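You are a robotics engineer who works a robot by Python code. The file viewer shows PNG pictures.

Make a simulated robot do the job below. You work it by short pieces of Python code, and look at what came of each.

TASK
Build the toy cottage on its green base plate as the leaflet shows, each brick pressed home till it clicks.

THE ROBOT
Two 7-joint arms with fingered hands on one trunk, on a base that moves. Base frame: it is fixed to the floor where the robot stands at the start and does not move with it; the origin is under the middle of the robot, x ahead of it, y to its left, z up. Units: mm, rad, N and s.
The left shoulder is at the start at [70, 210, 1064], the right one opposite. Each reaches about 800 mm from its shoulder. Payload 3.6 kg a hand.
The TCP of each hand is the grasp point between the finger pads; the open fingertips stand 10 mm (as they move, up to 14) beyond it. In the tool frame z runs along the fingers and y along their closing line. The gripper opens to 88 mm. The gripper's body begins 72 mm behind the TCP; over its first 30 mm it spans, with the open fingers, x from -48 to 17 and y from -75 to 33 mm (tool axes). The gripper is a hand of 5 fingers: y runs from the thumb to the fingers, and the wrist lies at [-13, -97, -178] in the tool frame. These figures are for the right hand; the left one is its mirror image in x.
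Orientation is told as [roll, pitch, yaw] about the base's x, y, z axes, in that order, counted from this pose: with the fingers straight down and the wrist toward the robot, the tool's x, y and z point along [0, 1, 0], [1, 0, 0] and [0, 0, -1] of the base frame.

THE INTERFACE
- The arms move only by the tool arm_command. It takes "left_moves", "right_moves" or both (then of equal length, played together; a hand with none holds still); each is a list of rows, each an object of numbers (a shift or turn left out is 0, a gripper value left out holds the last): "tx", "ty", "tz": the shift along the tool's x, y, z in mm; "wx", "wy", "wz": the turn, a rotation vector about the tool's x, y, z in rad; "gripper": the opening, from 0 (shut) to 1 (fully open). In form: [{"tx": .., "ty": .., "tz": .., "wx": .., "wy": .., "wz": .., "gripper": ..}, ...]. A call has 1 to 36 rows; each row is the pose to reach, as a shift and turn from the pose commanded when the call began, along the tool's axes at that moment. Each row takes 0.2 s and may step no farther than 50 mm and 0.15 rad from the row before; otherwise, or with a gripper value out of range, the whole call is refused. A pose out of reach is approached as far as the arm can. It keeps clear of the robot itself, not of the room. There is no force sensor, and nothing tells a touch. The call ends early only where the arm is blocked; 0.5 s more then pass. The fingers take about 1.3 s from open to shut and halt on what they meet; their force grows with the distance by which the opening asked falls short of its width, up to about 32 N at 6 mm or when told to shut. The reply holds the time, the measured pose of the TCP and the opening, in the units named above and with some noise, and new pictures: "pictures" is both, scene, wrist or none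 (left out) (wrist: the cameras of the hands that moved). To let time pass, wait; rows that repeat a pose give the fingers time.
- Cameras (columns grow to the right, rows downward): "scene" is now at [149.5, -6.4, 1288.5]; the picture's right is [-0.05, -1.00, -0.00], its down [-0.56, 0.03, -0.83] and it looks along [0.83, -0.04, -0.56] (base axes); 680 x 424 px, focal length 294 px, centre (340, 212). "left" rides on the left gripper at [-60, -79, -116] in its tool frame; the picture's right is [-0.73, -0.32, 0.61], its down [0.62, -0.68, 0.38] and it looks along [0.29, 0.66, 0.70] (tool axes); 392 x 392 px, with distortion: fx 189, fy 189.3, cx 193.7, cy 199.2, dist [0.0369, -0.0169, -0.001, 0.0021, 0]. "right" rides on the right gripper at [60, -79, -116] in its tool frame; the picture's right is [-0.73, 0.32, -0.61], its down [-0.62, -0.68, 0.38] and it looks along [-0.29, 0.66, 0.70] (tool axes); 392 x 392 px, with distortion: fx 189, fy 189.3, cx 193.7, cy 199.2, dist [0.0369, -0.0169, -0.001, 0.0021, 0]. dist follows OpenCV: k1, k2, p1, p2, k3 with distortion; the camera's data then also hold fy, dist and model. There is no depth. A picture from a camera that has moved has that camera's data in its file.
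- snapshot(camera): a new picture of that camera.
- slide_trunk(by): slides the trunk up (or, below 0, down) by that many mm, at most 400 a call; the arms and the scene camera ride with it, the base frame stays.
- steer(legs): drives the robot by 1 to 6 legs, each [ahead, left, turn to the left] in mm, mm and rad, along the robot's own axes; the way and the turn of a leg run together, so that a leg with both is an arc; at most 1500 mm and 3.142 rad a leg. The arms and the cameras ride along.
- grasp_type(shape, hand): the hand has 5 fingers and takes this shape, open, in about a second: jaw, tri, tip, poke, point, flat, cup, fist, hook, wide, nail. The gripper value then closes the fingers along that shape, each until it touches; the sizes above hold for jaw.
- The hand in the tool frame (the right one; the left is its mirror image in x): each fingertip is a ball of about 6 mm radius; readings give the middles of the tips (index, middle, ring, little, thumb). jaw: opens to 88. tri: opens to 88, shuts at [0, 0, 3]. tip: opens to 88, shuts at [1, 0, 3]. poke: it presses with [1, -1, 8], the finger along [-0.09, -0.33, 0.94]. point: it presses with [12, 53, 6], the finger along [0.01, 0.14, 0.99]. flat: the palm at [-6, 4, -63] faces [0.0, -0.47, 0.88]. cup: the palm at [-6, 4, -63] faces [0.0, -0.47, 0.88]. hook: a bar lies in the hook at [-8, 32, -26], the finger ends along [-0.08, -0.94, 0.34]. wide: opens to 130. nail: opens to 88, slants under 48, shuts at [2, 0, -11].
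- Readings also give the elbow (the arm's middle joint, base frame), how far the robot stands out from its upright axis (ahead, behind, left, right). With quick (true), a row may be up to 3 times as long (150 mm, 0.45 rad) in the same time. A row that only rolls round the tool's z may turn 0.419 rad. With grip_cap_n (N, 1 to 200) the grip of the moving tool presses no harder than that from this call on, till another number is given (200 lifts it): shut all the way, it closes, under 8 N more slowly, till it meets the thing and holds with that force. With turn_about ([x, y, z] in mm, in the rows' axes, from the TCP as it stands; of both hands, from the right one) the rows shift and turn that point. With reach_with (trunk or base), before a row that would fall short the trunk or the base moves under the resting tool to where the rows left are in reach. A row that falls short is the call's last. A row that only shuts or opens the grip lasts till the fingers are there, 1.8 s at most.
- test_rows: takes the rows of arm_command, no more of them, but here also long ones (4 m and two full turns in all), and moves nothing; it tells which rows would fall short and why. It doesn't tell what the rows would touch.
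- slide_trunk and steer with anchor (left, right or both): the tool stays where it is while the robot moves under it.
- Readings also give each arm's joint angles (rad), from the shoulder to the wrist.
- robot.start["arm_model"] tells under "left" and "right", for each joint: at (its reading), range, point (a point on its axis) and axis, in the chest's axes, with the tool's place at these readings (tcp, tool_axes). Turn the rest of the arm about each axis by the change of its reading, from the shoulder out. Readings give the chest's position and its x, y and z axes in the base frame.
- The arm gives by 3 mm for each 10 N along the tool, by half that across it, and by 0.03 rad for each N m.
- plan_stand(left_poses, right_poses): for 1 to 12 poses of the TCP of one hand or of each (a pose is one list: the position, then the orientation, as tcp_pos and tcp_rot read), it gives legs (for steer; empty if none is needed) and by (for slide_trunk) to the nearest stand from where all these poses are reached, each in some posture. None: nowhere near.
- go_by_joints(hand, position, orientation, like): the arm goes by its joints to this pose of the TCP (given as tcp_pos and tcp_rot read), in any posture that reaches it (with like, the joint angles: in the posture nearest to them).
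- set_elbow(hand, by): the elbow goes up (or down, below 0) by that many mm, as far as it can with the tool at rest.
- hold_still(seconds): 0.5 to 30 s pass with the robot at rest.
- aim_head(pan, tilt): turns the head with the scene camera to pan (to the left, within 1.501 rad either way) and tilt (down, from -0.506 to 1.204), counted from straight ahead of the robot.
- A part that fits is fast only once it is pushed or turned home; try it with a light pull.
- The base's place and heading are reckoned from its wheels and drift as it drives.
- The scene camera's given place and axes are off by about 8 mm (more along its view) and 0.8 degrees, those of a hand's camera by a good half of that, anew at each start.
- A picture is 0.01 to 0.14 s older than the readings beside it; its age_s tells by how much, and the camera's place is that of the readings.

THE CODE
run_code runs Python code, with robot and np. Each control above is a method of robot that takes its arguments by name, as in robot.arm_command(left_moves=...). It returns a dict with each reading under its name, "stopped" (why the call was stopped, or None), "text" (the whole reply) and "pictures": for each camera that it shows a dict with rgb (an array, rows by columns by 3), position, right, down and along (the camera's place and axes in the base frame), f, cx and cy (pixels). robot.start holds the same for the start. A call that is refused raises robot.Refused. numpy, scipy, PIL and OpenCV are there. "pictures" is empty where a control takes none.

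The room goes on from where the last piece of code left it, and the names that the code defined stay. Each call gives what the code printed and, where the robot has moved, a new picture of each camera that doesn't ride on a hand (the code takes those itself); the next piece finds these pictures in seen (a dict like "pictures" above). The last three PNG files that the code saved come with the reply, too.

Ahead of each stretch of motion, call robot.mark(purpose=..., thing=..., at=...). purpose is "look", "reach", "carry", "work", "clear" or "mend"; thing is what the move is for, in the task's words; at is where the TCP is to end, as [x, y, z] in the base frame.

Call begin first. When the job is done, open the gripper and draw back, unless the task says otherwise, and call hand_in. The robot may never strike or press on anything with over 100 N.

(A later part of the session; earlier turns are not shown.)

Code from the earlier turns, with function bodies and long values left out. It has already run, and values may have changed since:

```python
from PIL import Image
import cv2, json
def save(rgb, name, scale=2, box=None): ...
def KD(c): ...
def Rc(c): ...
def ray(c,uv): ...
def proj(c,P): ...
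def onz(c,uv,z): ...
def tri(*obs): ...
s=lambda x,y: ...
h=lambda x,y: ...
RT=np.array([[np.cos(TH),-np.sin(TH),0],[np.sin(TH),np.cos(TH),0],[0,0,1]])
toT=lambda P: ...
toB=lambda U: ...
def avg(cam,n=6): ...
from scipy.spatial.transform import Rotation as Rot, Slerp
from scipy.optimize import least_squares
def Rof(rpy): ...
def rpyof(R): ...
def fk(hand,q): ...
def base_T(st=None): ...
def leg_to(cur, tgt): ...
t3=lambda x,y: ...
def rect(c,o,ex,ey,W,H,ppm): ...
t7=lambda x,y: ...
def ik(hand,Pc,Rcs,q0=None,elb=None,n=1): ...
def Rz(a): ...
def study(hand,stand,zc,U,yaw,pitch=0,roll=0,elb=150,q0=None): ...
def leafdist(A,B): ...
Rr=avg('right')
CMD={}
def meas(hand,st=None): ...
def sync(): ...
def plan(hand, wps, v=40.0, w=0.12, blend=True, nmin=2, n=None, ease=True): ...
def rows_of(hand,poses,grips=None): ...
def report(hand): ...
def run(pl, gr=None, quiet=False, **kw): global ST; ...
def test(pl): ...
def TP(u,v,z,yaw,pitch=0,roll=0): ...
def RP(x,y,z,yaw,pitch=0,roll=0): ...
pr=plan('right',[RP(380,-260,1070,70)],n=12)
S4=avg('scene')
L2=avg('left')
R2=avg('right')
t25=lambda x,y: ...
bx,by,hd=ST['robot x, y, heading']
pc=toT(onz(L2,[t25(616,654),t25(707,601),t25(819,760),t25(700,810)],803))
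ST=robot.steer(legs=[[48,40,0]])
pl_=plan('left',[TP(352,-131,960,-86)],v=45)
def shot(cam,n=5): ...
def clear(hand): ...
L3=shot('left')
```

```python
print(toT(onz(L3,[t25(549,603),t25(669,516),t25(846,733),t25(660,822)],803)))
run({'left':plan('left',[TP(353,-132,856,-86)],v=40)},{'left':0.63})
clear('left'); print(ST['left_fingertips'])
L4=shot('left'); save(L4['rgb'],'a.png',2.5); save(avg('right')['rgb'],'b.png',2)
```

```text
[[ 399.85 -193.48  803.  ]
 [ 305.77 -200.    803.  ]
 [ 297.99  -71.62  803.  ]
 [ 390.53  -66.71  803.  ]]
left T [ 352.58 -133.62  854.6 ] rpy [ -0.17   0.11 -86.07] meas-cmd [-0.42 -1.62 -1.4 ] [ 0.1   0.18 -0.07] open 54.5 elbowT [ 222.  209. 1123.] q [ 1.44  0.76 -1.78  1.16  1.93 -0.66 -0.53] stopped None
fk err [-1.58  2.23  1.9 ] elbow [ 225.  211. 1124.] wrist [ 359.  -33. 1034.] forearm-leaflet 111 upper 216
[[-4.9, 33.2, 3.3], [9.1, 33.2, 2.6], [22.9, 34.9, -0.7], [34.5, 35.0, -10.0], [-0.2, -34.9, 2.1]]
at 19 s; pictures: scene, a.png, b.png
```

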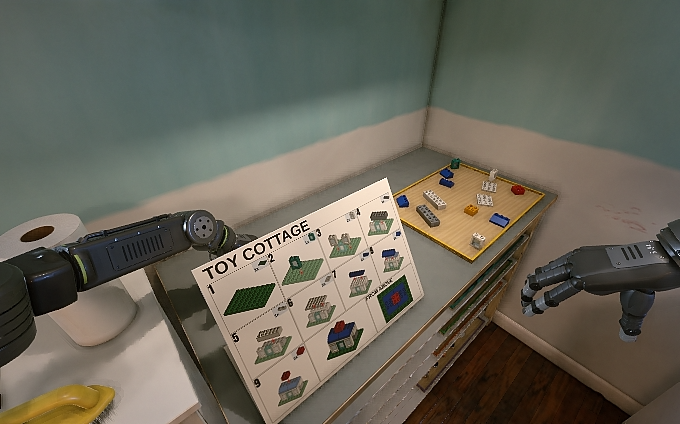

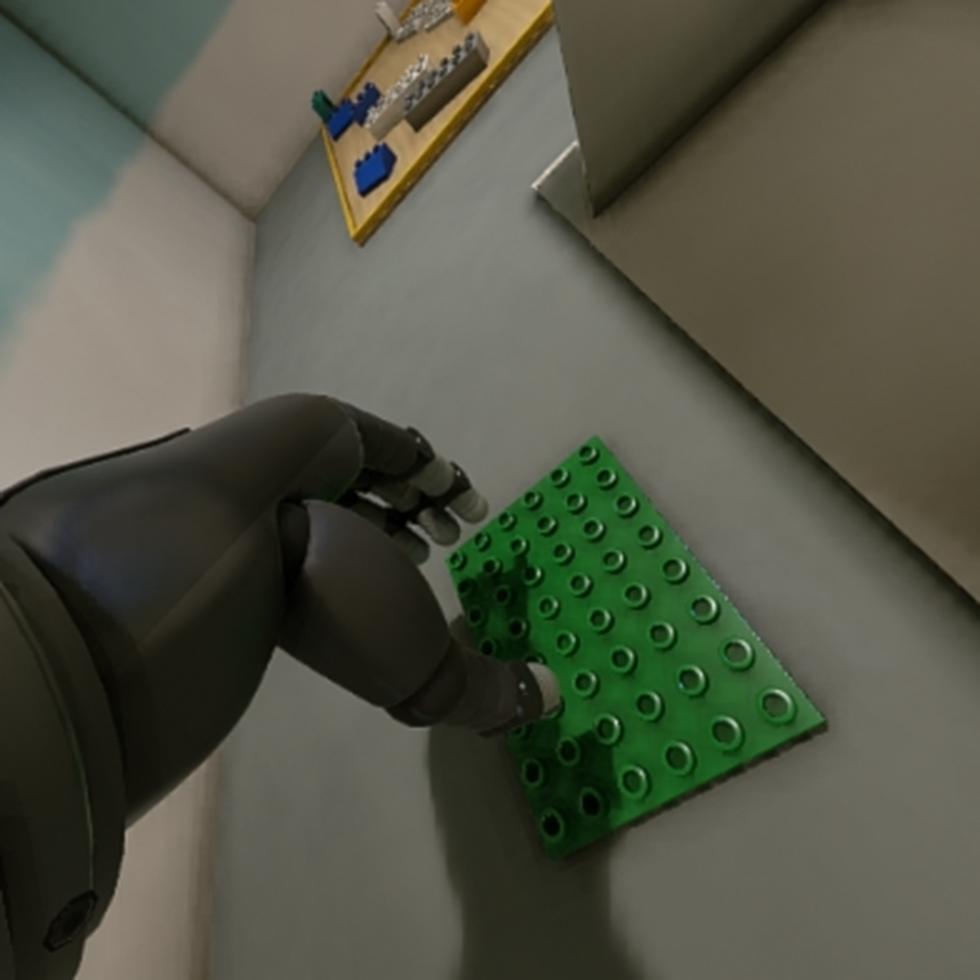

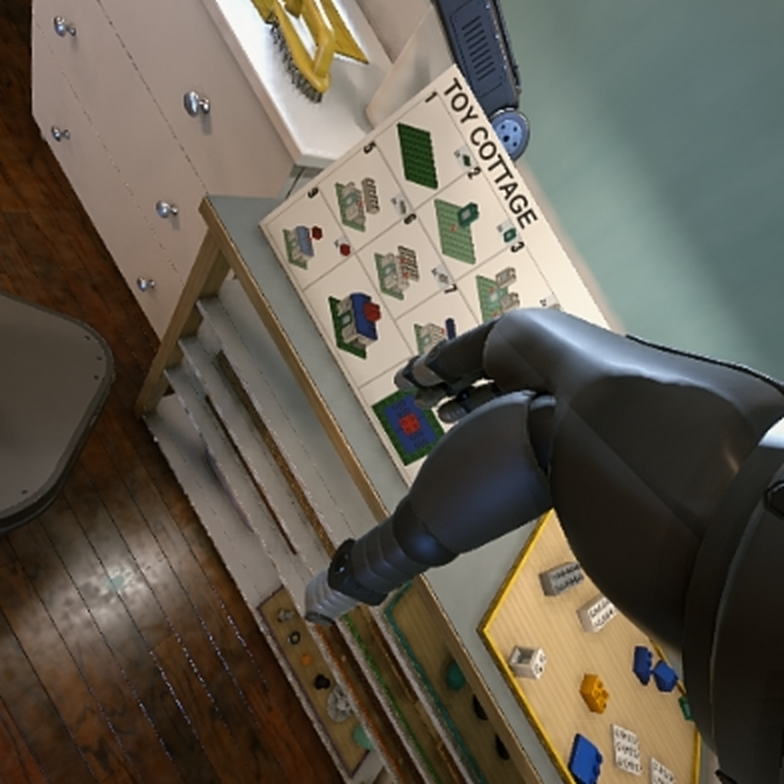

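```python
from scipy.ndimage import map_coordinates, gaussian_filter
from scipy.spatial import ConvexHull
from PIL import ImageDraw
PIT=16.
class Body:
    def __init__(s,V,studs=(),sr=4.7,sh=4.0,name=''):
        s.V=np.array(V,float); s.studs=np.array(studs,float).reshape(-1,3); s.sr=sr; s.sh=sh; s.name=name
        H=ConvexHull(s.V); eq=[]
        for e in H.equations:
            if not any(np.allclose(e,f,atol=1e-6) for f in eq): eq.append(e)
        s.eq=np.array(eq); on=np.abs(s.V@s.eq[:,:3].T+s.eq[:,3])<1e-5; s.E=[]
        for i in range(len(s.V)):
            for j in range(i):
                f=np.where(on[i]&on[j])[0]
                if len(f)==2: s.E.append((i,j,f[0],f[1]))
def grid(nx,ny,z,p=None):
    p=p or PIT; return [((i-(nx-1)/2)*p,(j-(ny-1)/2)*p,z) for i in range(nx) for j in range(ny)]
def box(nx,ny,hh,name='',z0=0,gap=0.1,p=None,**k):
    p=p or PIT; a,b=nx*p/2-gap,ny*p/2-gap
    return Body([(x,y,z) for x in(-a,a) for y in(-b,b) for z in(z0,z0+hh)],grid(nx,ny,z0+hh,p),name=name,**k)
CAL={k:np.zeros(6) for k in('left','right','scene')}   # shift (camera axes, mm), turn (camera axes, mrad)
def camof(c,cal=None):
    cal=CAL[c.get('hand','scene')] if cal is None else cal
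    R=Rc(c); return np.array(c['position'])+R@cal[:3],R@Rot.from_rotvec(cal[3:]/1000).as_matrix()
def pj(c,P,cal=None):
    o,R=camof(c,cal); Q=(np.asarray(P,float)-o)@R; x=Q[...,0]/Q[...,2]; y=Q[...,1]/Q[...,2]
    k1,k2,p1,p2,k3=c.get('dist',[0]*5); r2=x*x+y*y; g=1+k1*r2+k2*r2*r2
    xd=x*g+2*p1*x*y+p2*(r2+2*x*x); yd=y*g+p1*(r2+2*y*y)+2*p2*x*y
    return np.stack([c['f']*xd+c['cx']-PO,c.get('fy',c['f'])*yd+c['cy']-PO],-1)
PO=0.5   # the centre is counted from the picture's corner
def rayc(c,uv):
    K,D=KD(c); n=cv2.undistortPoints((np.array(uv,float)+PO).reshape(-1,1,2),K,D).reshape(-1,2); o,R=camof(c)
    d=np.c_[n,np.ones(len(n))]@R.T; return o,d/np.linalg.norm(d,axis=1)[:,None]
def onzc(c,uv,z):
    o,d=rayc(c,uv); P=o+d*((z-o[2])/d[:,2])[:,None]; return P[0] if np.ndim(uv)==1 else P
def hidden(P,o,B,pose,eps=0.3):
    t,R=pose; p=(P-t)@R; d=(o-t)@R-p
    num=-(p@B.eq[:,:3].T+B.eq[:,3]+eps); den=d@B.eq[:,:3].T
    with np.errstate(divide='ignore',invalid='ignore'):
        tt=num/den
    lo=np.maximum(np.where(den<0,tt,-np.inf).max(1),0); hi=np.minimum(np.where(den>0,tt,np.inf).min(1),1)
    return lo<hi
def samples(c,B,pose,others=(),step=2.0,studs=False,mask=None,use=None,trim=1.2):
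    o,_=camof(c); t,R=pose; ol=(o-t)@R; ff=B.eq[:,:3]@ol+B.eq[:,3]>0; P=[];Tn=[]
    for i,j,f,g in B.E:
        if not(ff[f] or ff[g]): continue
        a,b=B.V[i],B.V[j]
        if use is not None and not use(a,b,ff[f] and ff[g]): continue
        L=np.linalg.norm(b-a)
        if L<2*trim+1: continue
        for s_ in np.linspace(trim,L-trim,max(2,int(L/step))): P.append(a+(b-a)*s_/L); Tn.append((b-a)/L)
    nb=len(P)
    if studs:
        for q in B.studs:
            for an in np.arange(0,6.28,0.52):
                P.append(q+[B.sr*np.cos(an),B.sr*np.sin(an),B.sh]); Tn.append([-np.sin(an),np.cos(an),0])
    P=np.array(P).reshape(-1,3);Tn=np.array(Tn).reshape(-1,3); W=P@R.T+t; ok=np.ones(len(P),bool)
    for B2,p2 in others: ok&=~hidden(W,o,B2,p2)
    # studs hide the edges behind them
    for B2,p2 in [(B,pose)]+list(others):
        if not len(B2.studs): continue
        t2,R2_=p2; p=(W-t2)@R2_; d=(o-t2)@R2_-p
        for zz in (0.5,B2.sh*0.5,B2.sh):
            z=B2.studs[0,2]+zz; k=(z-p[:,2])/d[:,2]; X=p[:,:2]+d[:,:2]*k[:,None]
            hit=(np.linalg.norm(X[:,None]-B2.studs[None,:,:2],axis=2).min(1)<B2.sr+0.8)&(k>1e-4)
            if B2 is B and p2 is pose: hit[nb:]=False
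            ok&=~hit
    uv=pj(c,W); H_,W_=c['rgb'].shape[:2]; ok&=(uv[:,0]>3)&(uv[:,1]>3)&(uv[:,0]<W_-4)&(uv[:,1]<H_-4)
    m=mask if mask is not None else c.get('mask')
    if m is not None:
        ii=np.clip(np.round(uv).astype(int),0,[W_-1,H_-1]); ok&=~m[ii[:,1],ii[:,0]]
    return P[ok],Tn[ok]
def feat(c):
    if 'feat' not in c:
        g=np.asarray(c['rgb'],float); c['feat']=g
    return c['feat']
def search(c,W,Tw,rad=3.,thr=2.5,F=None):
    uv=pj(c,W); tg=pj(c,W+0.2*Tw)-uv; tg/=np.linalg.norm(tg,axis=1)[:,None]+1e-9; nm=np.c_[-tg[:,1],tg[:,0]]
    ss=np.arange(-rad-0.75,rad+0.76,0.25); F=feat(c) if F is None else F
    X=uv[:,None,None]+ss[None,:,None,None]*nm[:,None,None]+np.array([-1.,0,1])[None,None,:,None]*tg[:,None,None]
    pr=np.stack([cv2.remap(F[...,k].astype(np.float32),X[...,0].reshape(len(uv),-1).astype(np.float32),X[...,1].reshape(len(uv),-1).astype(np.float32),cv2.INTER_CUBIC).reshape(X.shape[:3]).mean(2) for k in range(F.shape[2])],-1)
    g=np.linalg.norm(pr[:,4:]-pr[:,:-4],axis=2); sg=ss[2:-2]
    pk=np.zeros_like(g,bool); pk[:,1:-1]=(g[:,1:-1]>=g[:,:-2])&(g[:,1:-1]>g[:,2:])
    sc=np.where(pk,g*np.exp(-0.5*(sg/(0.7*rad))**2),0); i=sc.argmax(1); n=np.arange(len(uv)); i=np.clip(i,1,len(sg)-2)
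    a_,b_,c_=g[n,i-1],g[n,i],g[n,i+1]; off=sg[i]+0.25*np.clip(0.5*(a_-c_)/(a_-2*b_+c_-1e-9),-1,1)
    ok=(sc[n,i]>0)&(b_>thr)
    return uv+off[:,None]*nm,nm,np.where(ok,np.minimum(1,b_/12),0)
def fit(x0,items,rads=(4,3,2,1.5,1.5),prior=None,cals=None,fs=0.4,verbose=True,**kw):
    # items(x) -> list of (view, body, pose, others, options); cals(x) -> {camera: cal}
    x=np.array(x0,float)
    for rad in rads:
        if cals: CAL.update(cals(x))
        ms=[]
        for c,B,pose,oth,op in items(x):
            op=dict(op); F=op.pop('F',None); wt=op.pop('wt',1.); P,Tn=samples(c,B,pose,oth,**op)
            if len(P)==0: ms.append(None); continue
            q,nm,w=search(c,P@pose[1].T+pose[0],Tn@pose[1].T,rad,F=F); ms.append((P,q,nm,w*wt))
        def res(x,split=False):
            cl=cals(x) if cals else {}; out=[]
            for (c,B,pose,oth,op),m in zip(items(x),ms):
                if m is None: out.append(np.zeros(0)); continue
                P,q,nm,w=m; e=((pj(c,P@pose[1].T+pose[0],cl.get(c.get('hand','scene')))-q)*nm).sum(1)
                out.append(e[w>0] if split else np.sqrt(w)*fs*np.sign(e)*np.sqrt(np.log1p((e/fs)**2)))
            if split: return out
            return np.concatenate(out+([np.asarray(prior(x),float)] if prior else []))
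        r_=least_squares(res,x,max_nfev=25,diff_step=None,x_scale=1.0); x=r_.x
    if cals: CAL.update(cals(x))
    if verbose: print('edges n/median/inl',[(len(e),round(float(np.median(np.abs(e))),2),round(float(np.mean(np.abs(e)<0.6)),2)) for e in res(x,True) if len(e)])
    fit.sd=0.35*np.sqrt(np.diag(np.linalg.pinv(r_.jac.T@r_.jac)))
    return x
def overlay(c,objs,name=None,scale=6,bx=None,pad=14,pts=(),studs=True,gain=1.,draw=True,fitobjs=None):
    uv=np.concatenate([pj(c,B.V@p[1].T+p[0]) for B,p in (fitobjs or objs)]); H_,W_=c['rgb'].shape[:2]
    if bx is None: bx=(int(max(0,uv[:,0].min()-pad)),int(max(0,uv[:,1].min()-pad)),int(min(W_,uv[:,0].max()+pad)),int(min(H_,uv[:,1].max()+pad)))
    if scale>20: scale=scale/max(bx[2]-bx[0],bx[3]-bx[1])
    g=np.clip(255*(np.asarray(c['rgb'],float)/255)**(1/gain),0,255).astype(np.uint8)
    im=Image.fromarray(g).crop(bx); im=im.resize((int(im.width*scale),int(im.height*scale)),Image.BICUBIC); D=ImageDraw.Draw(im)
    f=lambda u:(u+0.5-np.array(bx[:2]))*scale
    if draw:
      for k,(B,p) in enumerate(objs):
        P,_=samples(c,B,p,[o for j,o in enumerate(objs) if j!=k],step=1.2,studs=studs,trim=0.1)
        for u in f(pj(c,P@p[1].T+p[0])): D.ellipse([u[0]-1,u[1]-1,u[0]+1,u[1]+1],fill=[(255,0,255),(0,255,255),(255,255,0)][min(k,1) if k<2 else 1+k%2])
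    for P,r_ in pts:
        u=f(pj(c,P)); rr=scale*r_*c['f']/np.linalg.norm(P-camof(c)[0]); D.ellipse([u[0]-rr,u[1]-rr,u[0]+rr,u[1]+rr],outline=(255,128,0))
    if name: im.save(name)
    return im
def tipsof(c): return [(c['tool'][0]+c['tool'][1]@t,6) for t in c['tips']]
def hcat(ims,name):
    W_=sum(i.width for i in ims)+6*(len(ims)-1); im=Image.new('RGB',(W_,max(i.height for i in ims))); x=0
    for i in ims: im.paste(i,(x,0)); x+=i.width+6
    im.save(name)
def poseT(u,v,z,yaw,pitch=0,roll=0): return toB([u,v,z]),RT@Rot.from_euler('xyz',[roll,pitch,yaw],degrees=True).as_matrix()
def green(c):
    g=np.asarray(c['rgb'],float)+6; return (150*(2*g[...,1]-g[...,0]-g[...,2])/g.sum(2))[...,None]
L2['hand']='left'
PL=box(6,8,3.2,'plate',z0=-3.2)
sil=lambda a,b,both: not both
for c in (L3,L4):
    x=fit([348,-133,803,3.5,0,0],lambda x:[(c,PL,poseT(*x),[],dict(F=green(c),use=sil))],rads=(6,4,3,2,2))
    print(x,fit.sd)
overlay(L4,[(PL,poseT(*x))],'a.png',6,pts=tipsof(L4),pad=25,gain=1.3)
```

```text
edges n/median/inl [(220, 0.24, 0.8)]
[ 348.59 -132.02  803.68    3.76    0.65    0.38] [0.08 0.06 0.34 0.07 0.38 0.26]
edges n/median/inl [(177, 0.21, 0.85)]
[ 348.94 -131.01  804.68    3.72    0.66    0.22] [0.05 0.04 0.2  0.05 0.25 0.16]
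at 19 s; pictures: a.png
```

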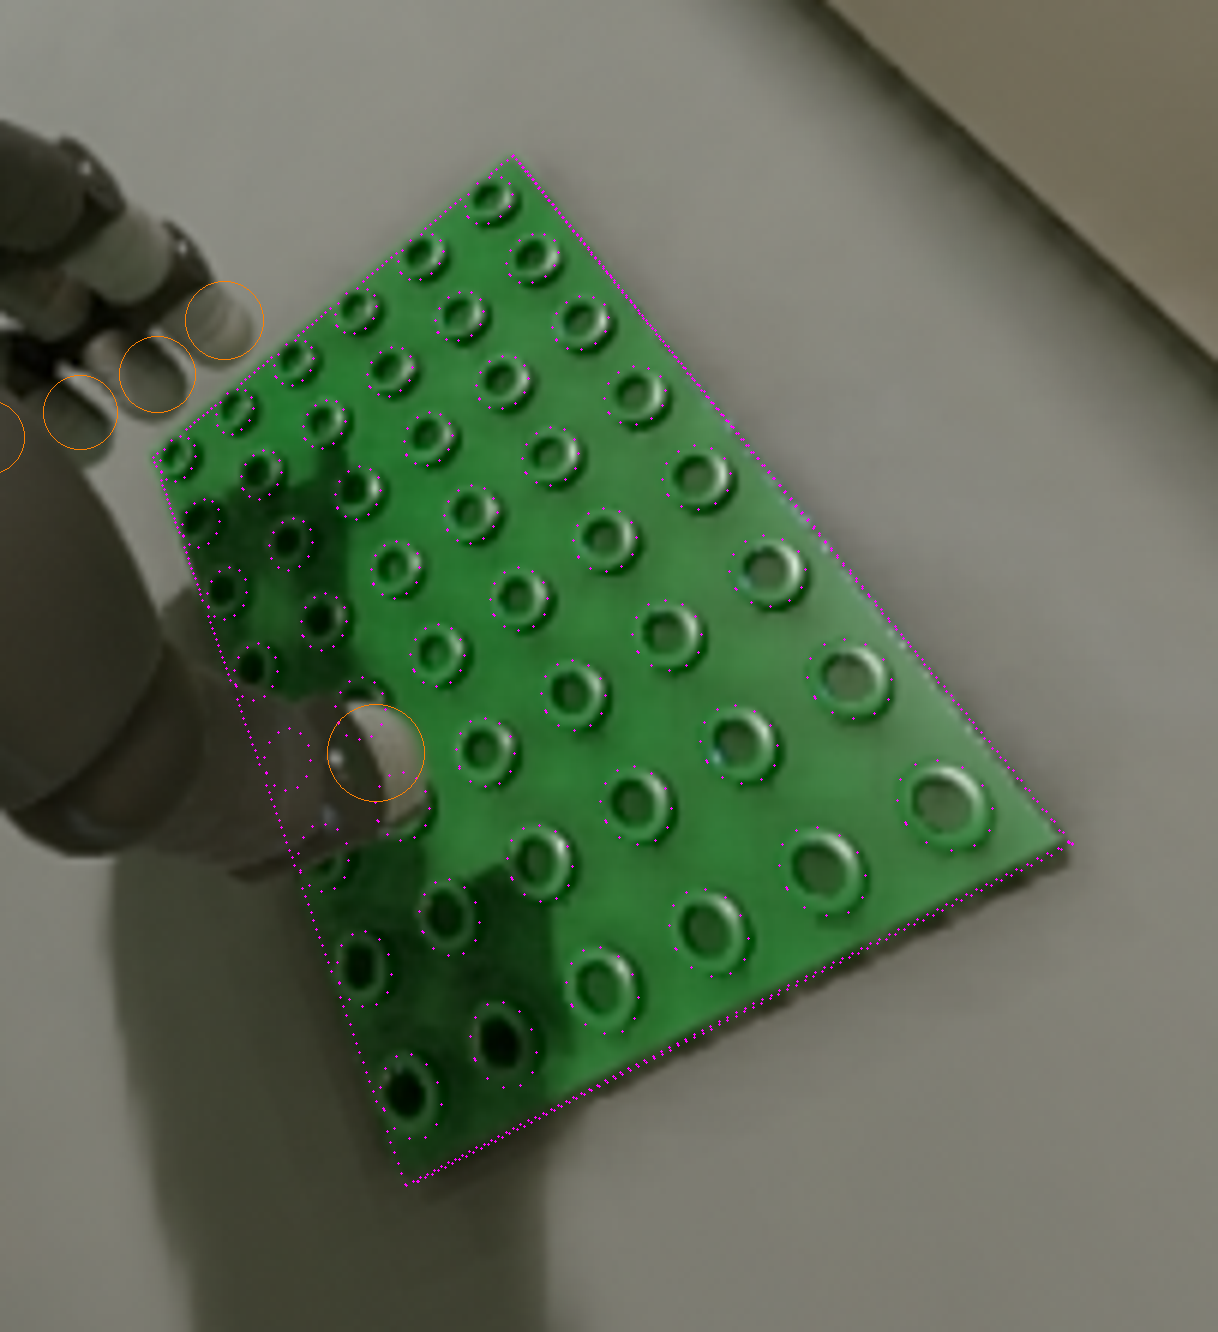

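```python
run({'left':plan('left',[TP(352,-130.5,823,-82.3)],v=15)},{'left':0.6})
clear('left'); print(ST['left_fingertips'])
L5=shot('left')
x=fit([349,-131,804.5,3.7,0.6,0.2],lambda x:[(L5,PL,poseT(*x),[],dict(F=green(L5),use=sil))],rads=(4,3,2,2)); print(x)
pp=poseT(*x); print('tips on plate',np.array([(t-pp[0])@pp[1] for t,_ in tipsof(L5)]))
overlay(L5,[(PL,pp)],'a.png',6,pts=tipsof(L5),pad=25,gain=1.5)
```

```text
left T [ 351.3  -129.61  822.2 ] rpy [ -0.06   0.06 -82.17] meas-cmd [-0.7   0.89 -0.8 ] [0.05 0.06 0.13] open 52.9 elbowT [ 223.  209. 1109.] q [ 1.38  0.75 -1.81  1.16  1.86 -0.56 -0.43] stopped None
fk err [-1.23  0.19  0.2 ] elbow [ 223.  209. 1111.] wrist [ 350.  -31. 1000.] forearm-leaflet 108 upper 211
[[-5.3, 33.8, 3.5], [9.2, 33.2, 3.0], [23.2, 33.5, 0.2], [35.7, 33.9, -10.0], [-0.2, -34.9, 2.1]]
edges n/median/inl [(148, 0.16, 0.96)]
[ 349.19 -131.92  804.67    3.87    1.53    0.86]
tips on plate [[ -1.07 -31.7   14.46]
 [ 13.34 -30.09  15.3 ]
 [ 27.25 -29.38  18.45]
 [ 39.48 -28.77  28.96]
 [ -0.76  37.2   14.89]]
at 20 s; pictures: scene, a.png
```

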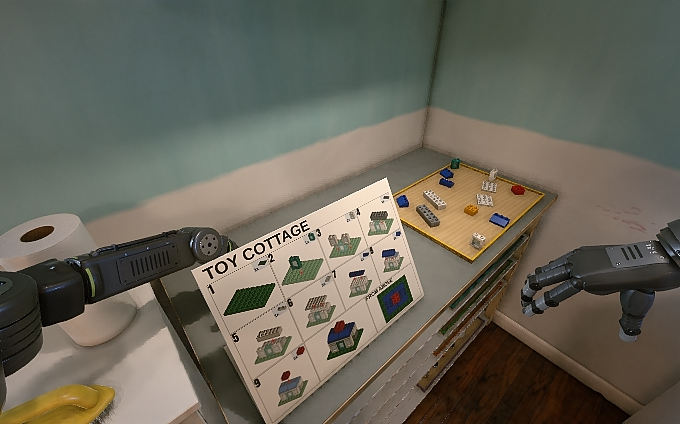

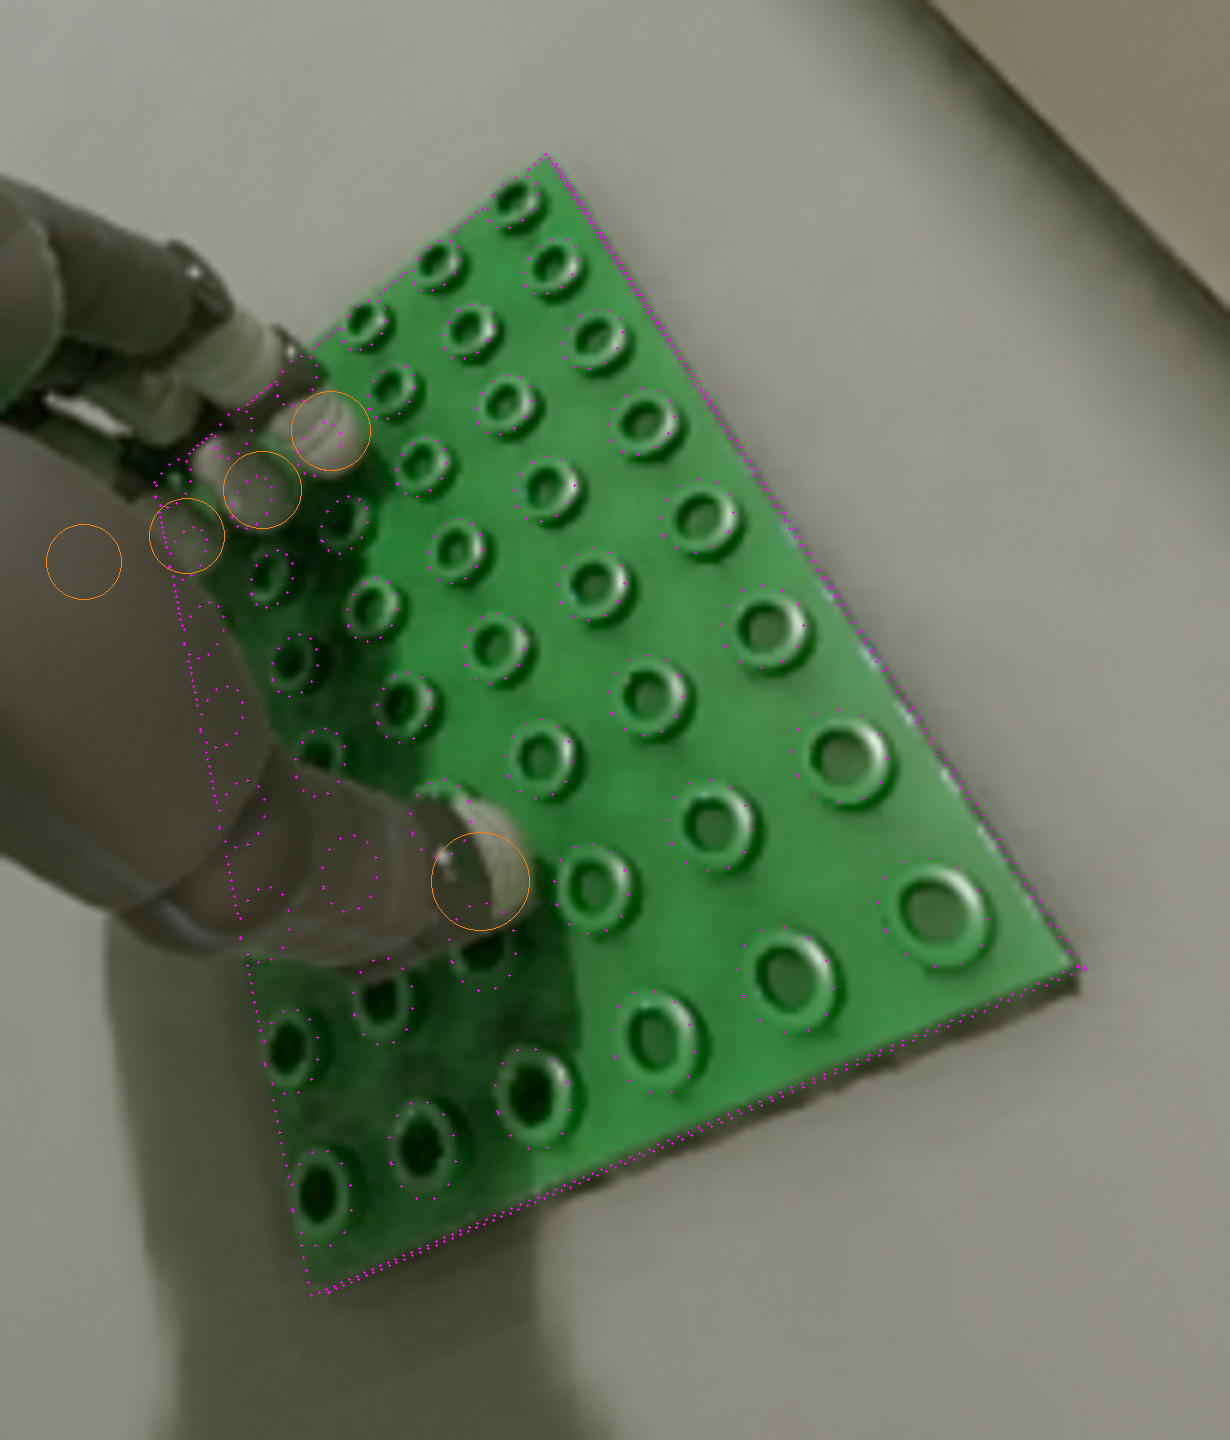

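```python
def rel(hand,du=0,dv=0,dz=0,dyaw=0,n=2,grip=None,dR=None,about=None,**kw):
    P,R=CMD[hand]; D=Rz(np.radians(dyaw)) if dR is None else dR
    if about is not None: P=about+D@(P-about)
    return run({hand:plan(hand,[(P+RT@np.array([du,dv,dz],float),D@R)],n=n)},{hand:grip},**kw)
rel('left',0.8,-1,-9,n=3); print(ST['left_fingertips'])
rel('left',0,0,-2.5,n=1); print(ST['left_fingertips'])
L6=shot('left')
x=fit([349,-131,804.5,3.7,0.6,0.2],lambda x:[(L6,PL,poseT(*x),[],dict(F=green(L6),use=sil))],rads=(4,3,2,2)); print(x)
pp=poseT(*x); print('tips on plate',np.array([(t-pp[0])@pp[1] for t,_ in tipsof(L6)]))
overlay(L6,[(PL,pp)],'a.png',6,pts=tipsof(L6),pad=25,gain=1.5)
```

```text
left T [ 350.49 -131.89  815.5 ] rpy [ -0.17  -0.17 -82.17] meas-cmd [-2.31 -0.39  1.5 ] [-0.19  0.15  0.13] open 52.2 elbowT [ 220.  206. 1105.] q [ 1.36  0.74 -1.79  1.13  1.88 -0.56 -0.46] stopped None
[[-5.8, 32.0, 3.2], [9.2, 33.2, 3.0], [23.2, 33.5, 0.2], [35.7, 33.9, -10.0], [-1.0, -33.0, 2.0]]
left T [ 351.92 -132.57  815.5 ] rpy [ -0.06  -0.34 -82.29] meas-cmd [-0.88 -1.07  4.  ] [-0.35  0.01  0.01] open 51.3 elbowT [ 221.  204. 1106.] q [ 1.35  0.73 -1.78  1.12  1.88 -0.56 -0.47] stopped None
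[[-5.4, 31.4, 2.3], [9.5, 32.5, 2.5], [23.2, 33.5, 0.2], [35.7, 33.9, -10.0], [-0.9, -34.6, 2.2]]
edges n/median/inl [(144, 0.15, 0.91)]
[ 349.38 -132.51  804.7     3.68    1.1     0.52]
tips on plate [[ -0.81 -31.85   8.97]
 [ 14.13 -31.9    9.05]
 [ 27.82 -31.9   11.61]
 [ 40.13 -31.26  22.03]
 [ -0.96  34.3    8.06]]
at 22 s; pictures: scene, a.png
```

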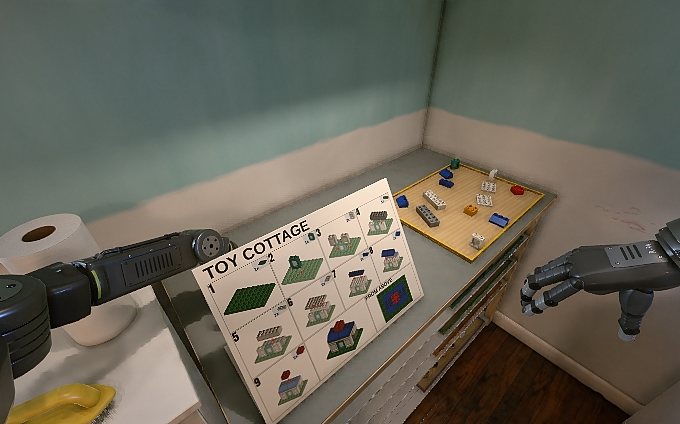

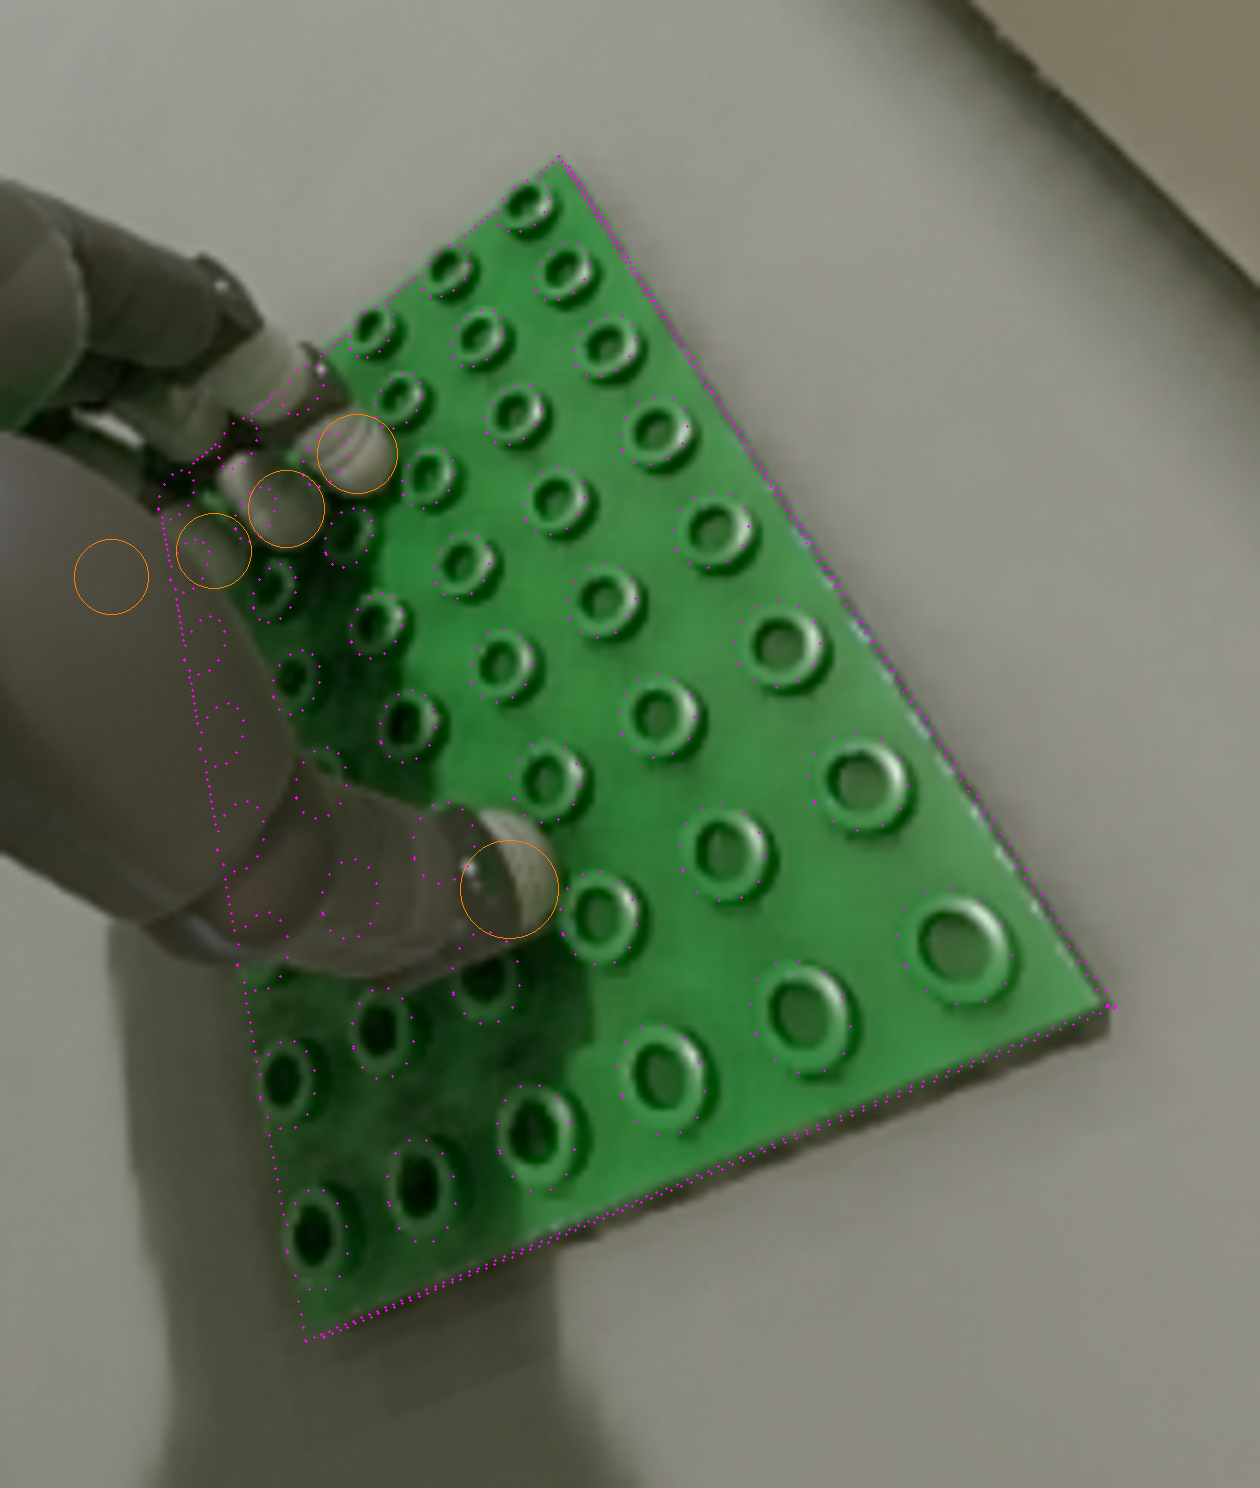

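```python
for c in (L2,L3,L4,L5,L6):
    P,R=c['tool']; print((c['position']-P)@R, Rot.from_matrix(R.T@Rc(c)).as_rotvec()*1000)
P,R=CMD['left']; P2=P+[0,0,3.0]
run({'left':[(P2,R),(P2,R)]},{'left':[None,0.35]},grip_cap_n=14); print(ST['left_fingertips'])
def platefit(c,x0,show='a.png'):
    x=fit(x0,lambda x:[(c,PL,poseT(*x),[],dict(F=green(c),use=sil))],rads=(5,4,3,2,2)); print('plate',x)
    pp=poseT(*x); print('tips on plate',np.array([(t-pp[0])@pp[1] for t,_ in tipsof(c)]).round(1).tolist())
    if show: overlay(c,[(PL,pp)],show,5,pts=tipsof(c),pad=25,gain=1.5)
    return x
L7=shot('left'); x=platefit(L7,x)
```

```text
[ -58.91  -78.67 -115.56] [ -684.95  -796.88 -2374.16]
[ -58.28  -78.29 -116.29] [ -684.87  -799.8  -2376.47]
[ -58.66  -80.99 -117.26] [ -684.54  -796.04 -2374.43]
[ -59.55  -78.18 -115.56] [ -685.9   -798.39 -2377.54]
[ -60.35  -78.39 -116.31] [ -689.8   -797.88 -2375.79]
left T [ 352.21 -132.99  816.1 ] rpy [ -0.06  -0.34 -82.17] meas-cmd [-0.59 -1.49  1.6 ] [-0.35  0.01  0.13] open 48.2 elbowT [ 217.  206. 1104.] q [ 1.36  0.73 -1.79  1.13  1.87 -0.56 -0.46] stopped None
[[-5.3, 26.3, 4.2], [8.8, 25.5, 2.6], [23.1, 27.6, 0.4], [34.9, 24.3, -10.3], [0.5, -34.2, 2.8]]
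edges n/median/inl [(136, 0.12, 0.94)]
plate [ 349.38 -132.42  804.04    3.67    0.45    0.7 ]
tips on plate [[-0.7, -27.3, 8.4], [13.3, -25.4, 10.0], [27.7, -26.5, 12.3], [39.2, -22.1, 23.1], [0.7, 33.5, 8.6]]
at 23 s; pictures: scene, a.png
```

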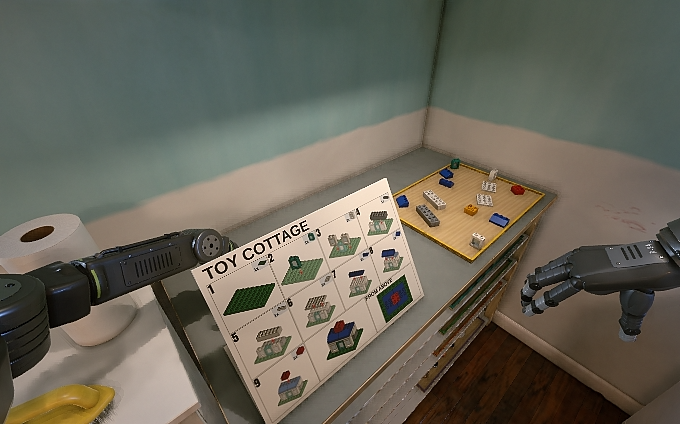

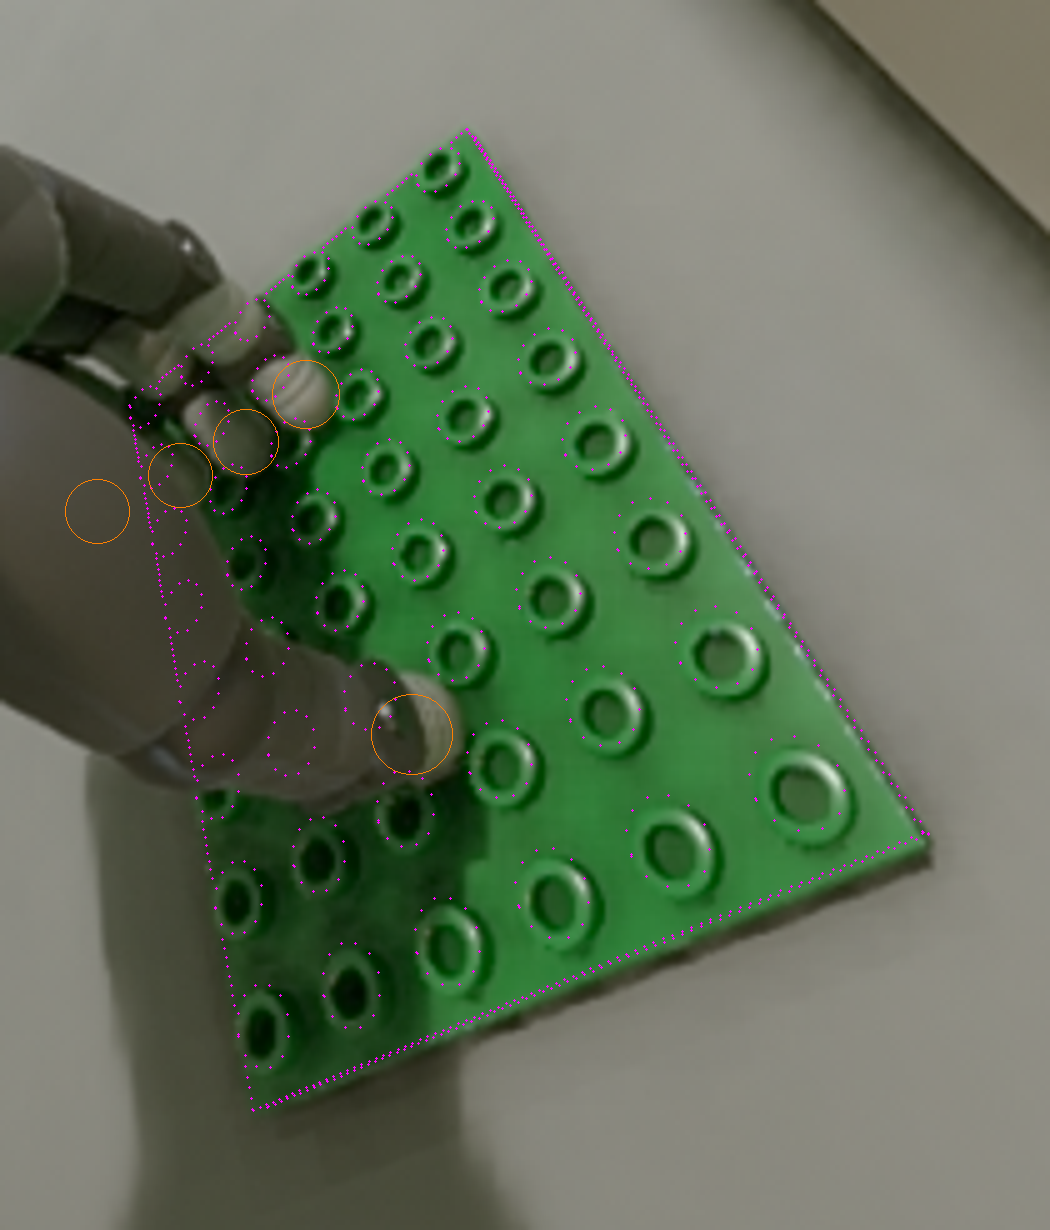

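```python
robot.mark(purpose='carry',thing='green base plate',at=toB([110,-515,816]).tolist())
rel('left',0,0,9,n=3); print(ST['left_fingertips'])
L8=shot('left')
overlay(L8,[(PL,poseT(*x))],'a.png',5,pts=tipsof(L8),pad=25,gain=1.5)
x8=platefit(L8,x,'b.png')
```

```text
left T [ 352.46 -131.43  821.7 ] rpy [ -0.17   0.   -82.12] meas-cmd [-0.34  0.07 -1.8 ] [-0.02  0.17  0.18] open 34.3 elbowT [ 219.  207. 1108.] q [ 1.37  0.74 -1.79  1.15  1.86 -0.57 -0.44] stopped None
[[-5.3, 20.2, 3.2], [9.9, 25.2, 3.8], [23.9, 23.0, 0.6], [36.3, 22.6, -9.6], [-0.6, -25.3, 3.3]]
edges n/median/inl [(151, 0.2, 0.84)]
plate [ 353.36 -132.09  801.47    1.43    1.33   -4.05]
tips on plate [[-4.3, -21.1, 15.5], [11.4, -24.4, 15.0], [25.0, -20.9, 18.7], [37.1, -19.8, 29.3], [-4.7, 24.5, 18.6]]
at 24 s; pictures: scene, a.png, b.png
```

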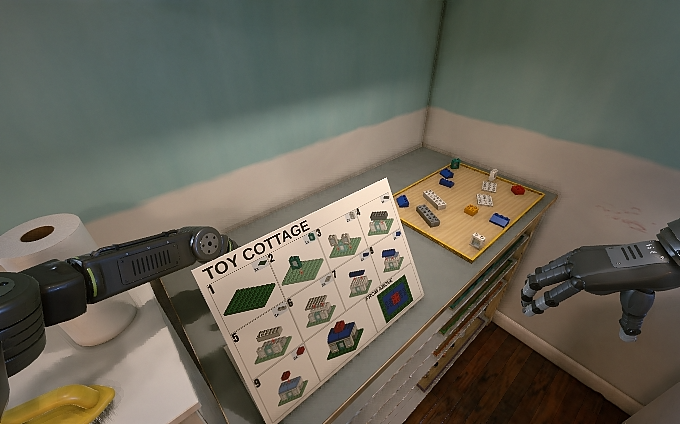

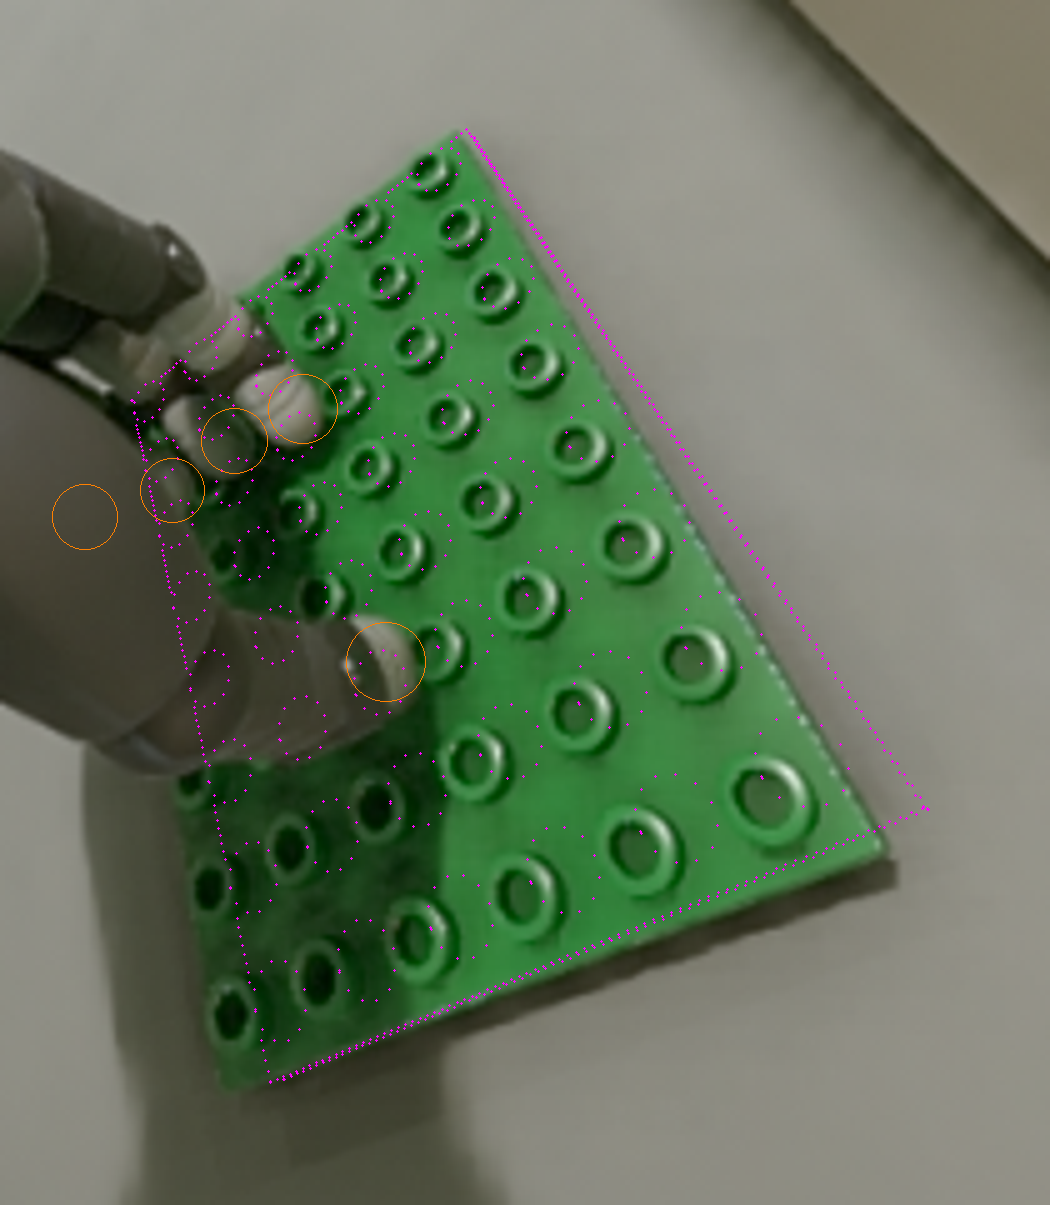

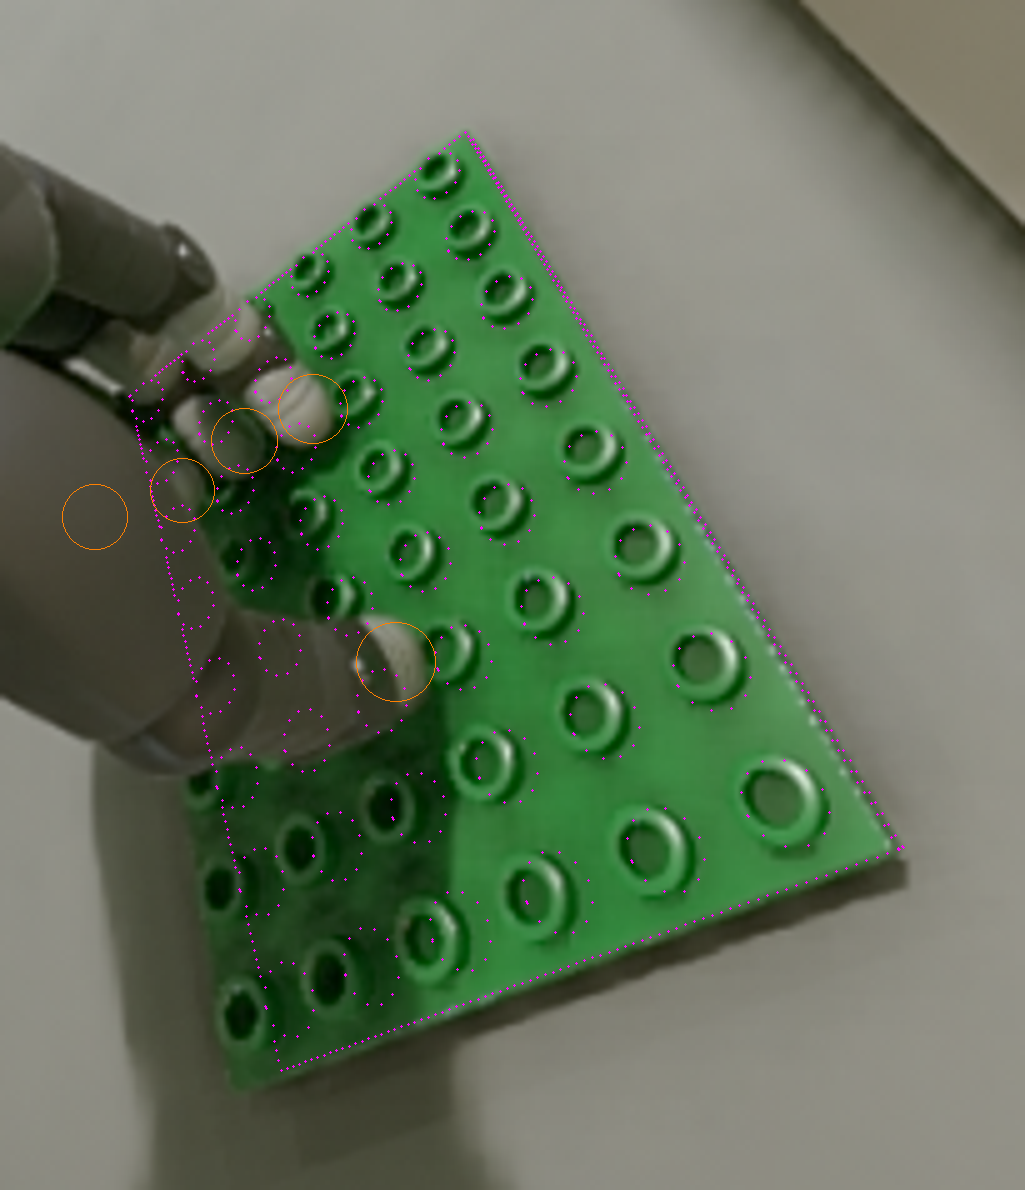

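```python
t5=lambda c,x,y,bx,sc:((x/sc+bx[0])-.5,(y/sc+bx[1])-.5)
def bxof(c,objs,pad):
    uv=np.concatenate([pj(c,B.V@p[1].T+p[0]) for B,p in objs]); H_,W_=c['rgb'].shape[:2]
    return (int(max(0,uv[:,0].min()-pad)),int(max(0,uv[:,1].min()-pad)),int(min(W_,uv[:,0].max()+pad)),int(min(H_,uv[:,1].max()+pad)))
bx=bxof(L8,[(PL,poseT(*x))],25)
obs=[((-40,56),(772,796)),((-24,56),(642,850)),((-8,56),(524,895)),((8,56),(418,938)),((24,56),(318,978)),((40,56),(231,1016)),((-40,-56),(430,171)),((-24,-56),(362,222)),((-8,-56),(301,272)),((-40,8),(580,448)),((-24,8),(486,501))]
Pm=np.array([[a_,b_,4.] for (a_,b_),_ in obs]); U=np.array([t5(L8,*u,bx,5) for _,u in obs])
f=lambda x:(pj(L8,Pm@poseT(*x)[1].T+poseT(*x)[0])-U).ravel()
r_=least_squares(f,x); x8=r_.x; print(x8,np.abs(r_.fun).max())
x8=platefit(L8,x8,'a.png')
print(ST['left_opening'])
L8b=shot('left'); print(np.abs(L8b['rgb']-L8['rgb']).mean())
```

```text
[ 351.97 -130.91  808.67    2.02   -1.38    1.03] 0.4792487364104545
edges n/median/inl [(145, 0.14, 0.91)]
plate [ 352.49 -130.42  808.33    2.08   -0.19    0.37]
tips on plate [[-3.3, -21.6, 10.3], [12.4, -25.0, 9.7], [26.1, -21.4, 12.7], [38.4, -19.7, 22.9], [-3.2, 24.2, 9.9]]
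34.3
2.2681612696098847
at 24 s; pictures: a.png
```

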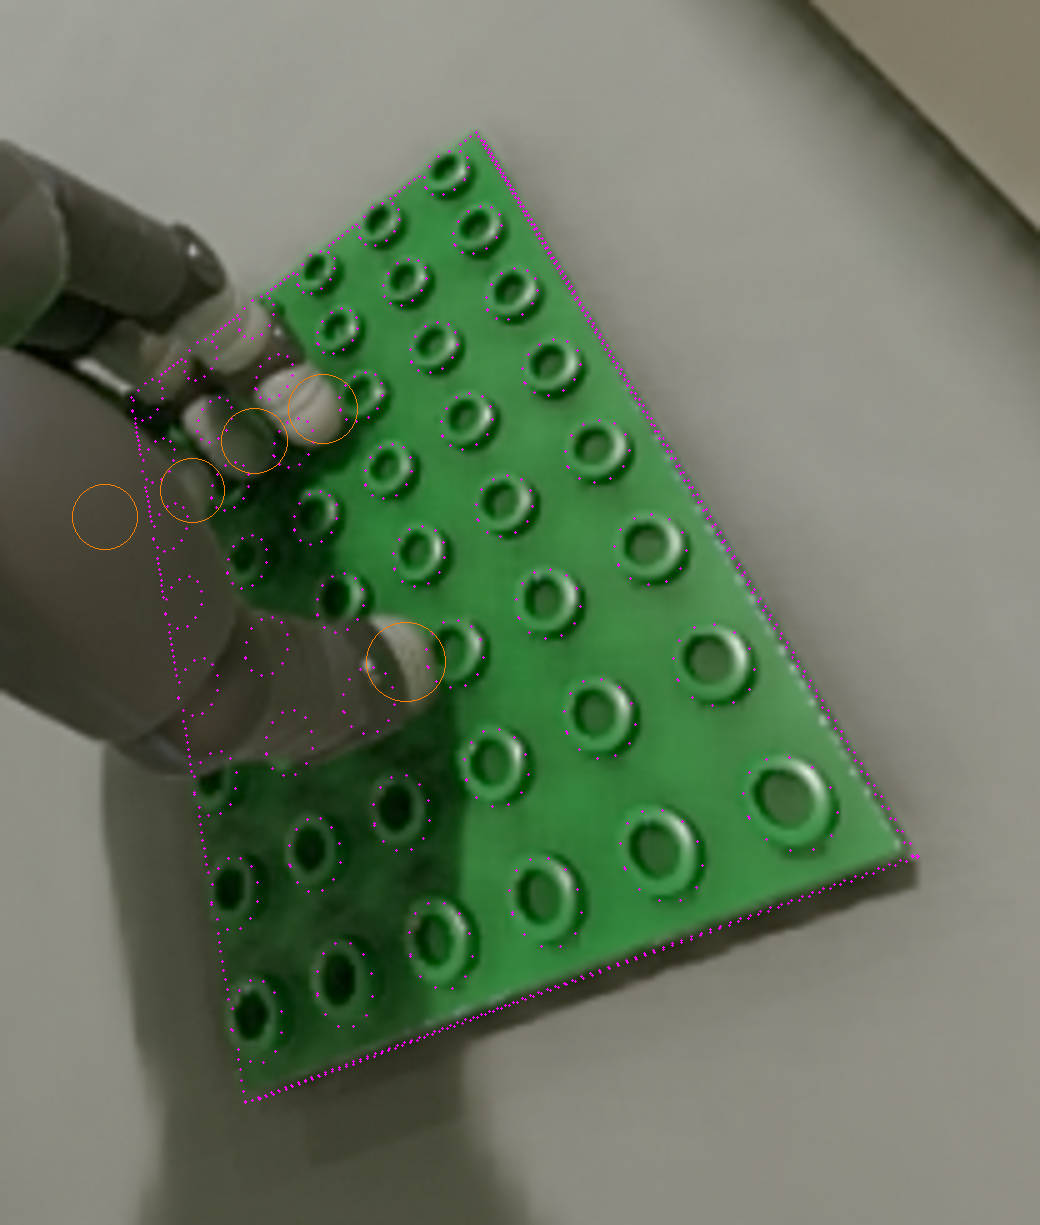

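```python
R3=shot('right'); S5=shot('scene')
def topview(c,z,u0,u1,v0,v1,ppm):
    return Image.fromarray(rect(c,toB([u1,v1,z]),RT@np.array([0,-1.,0]),RT@np.array([-1.,0,0]),v1-v0,u1-u0,ppm).astype(np.uint8))
topview(S5,815,20,420,-1160,-590,2.3).save('a.png')
save(L2['rgb'],'b.png',8,(165,25,300,160))
save(Rr['rgb'],'c.png',8,(105,0,250,120))
```

```text
at 24 s; pictures: a.png, b.png, c.png
```

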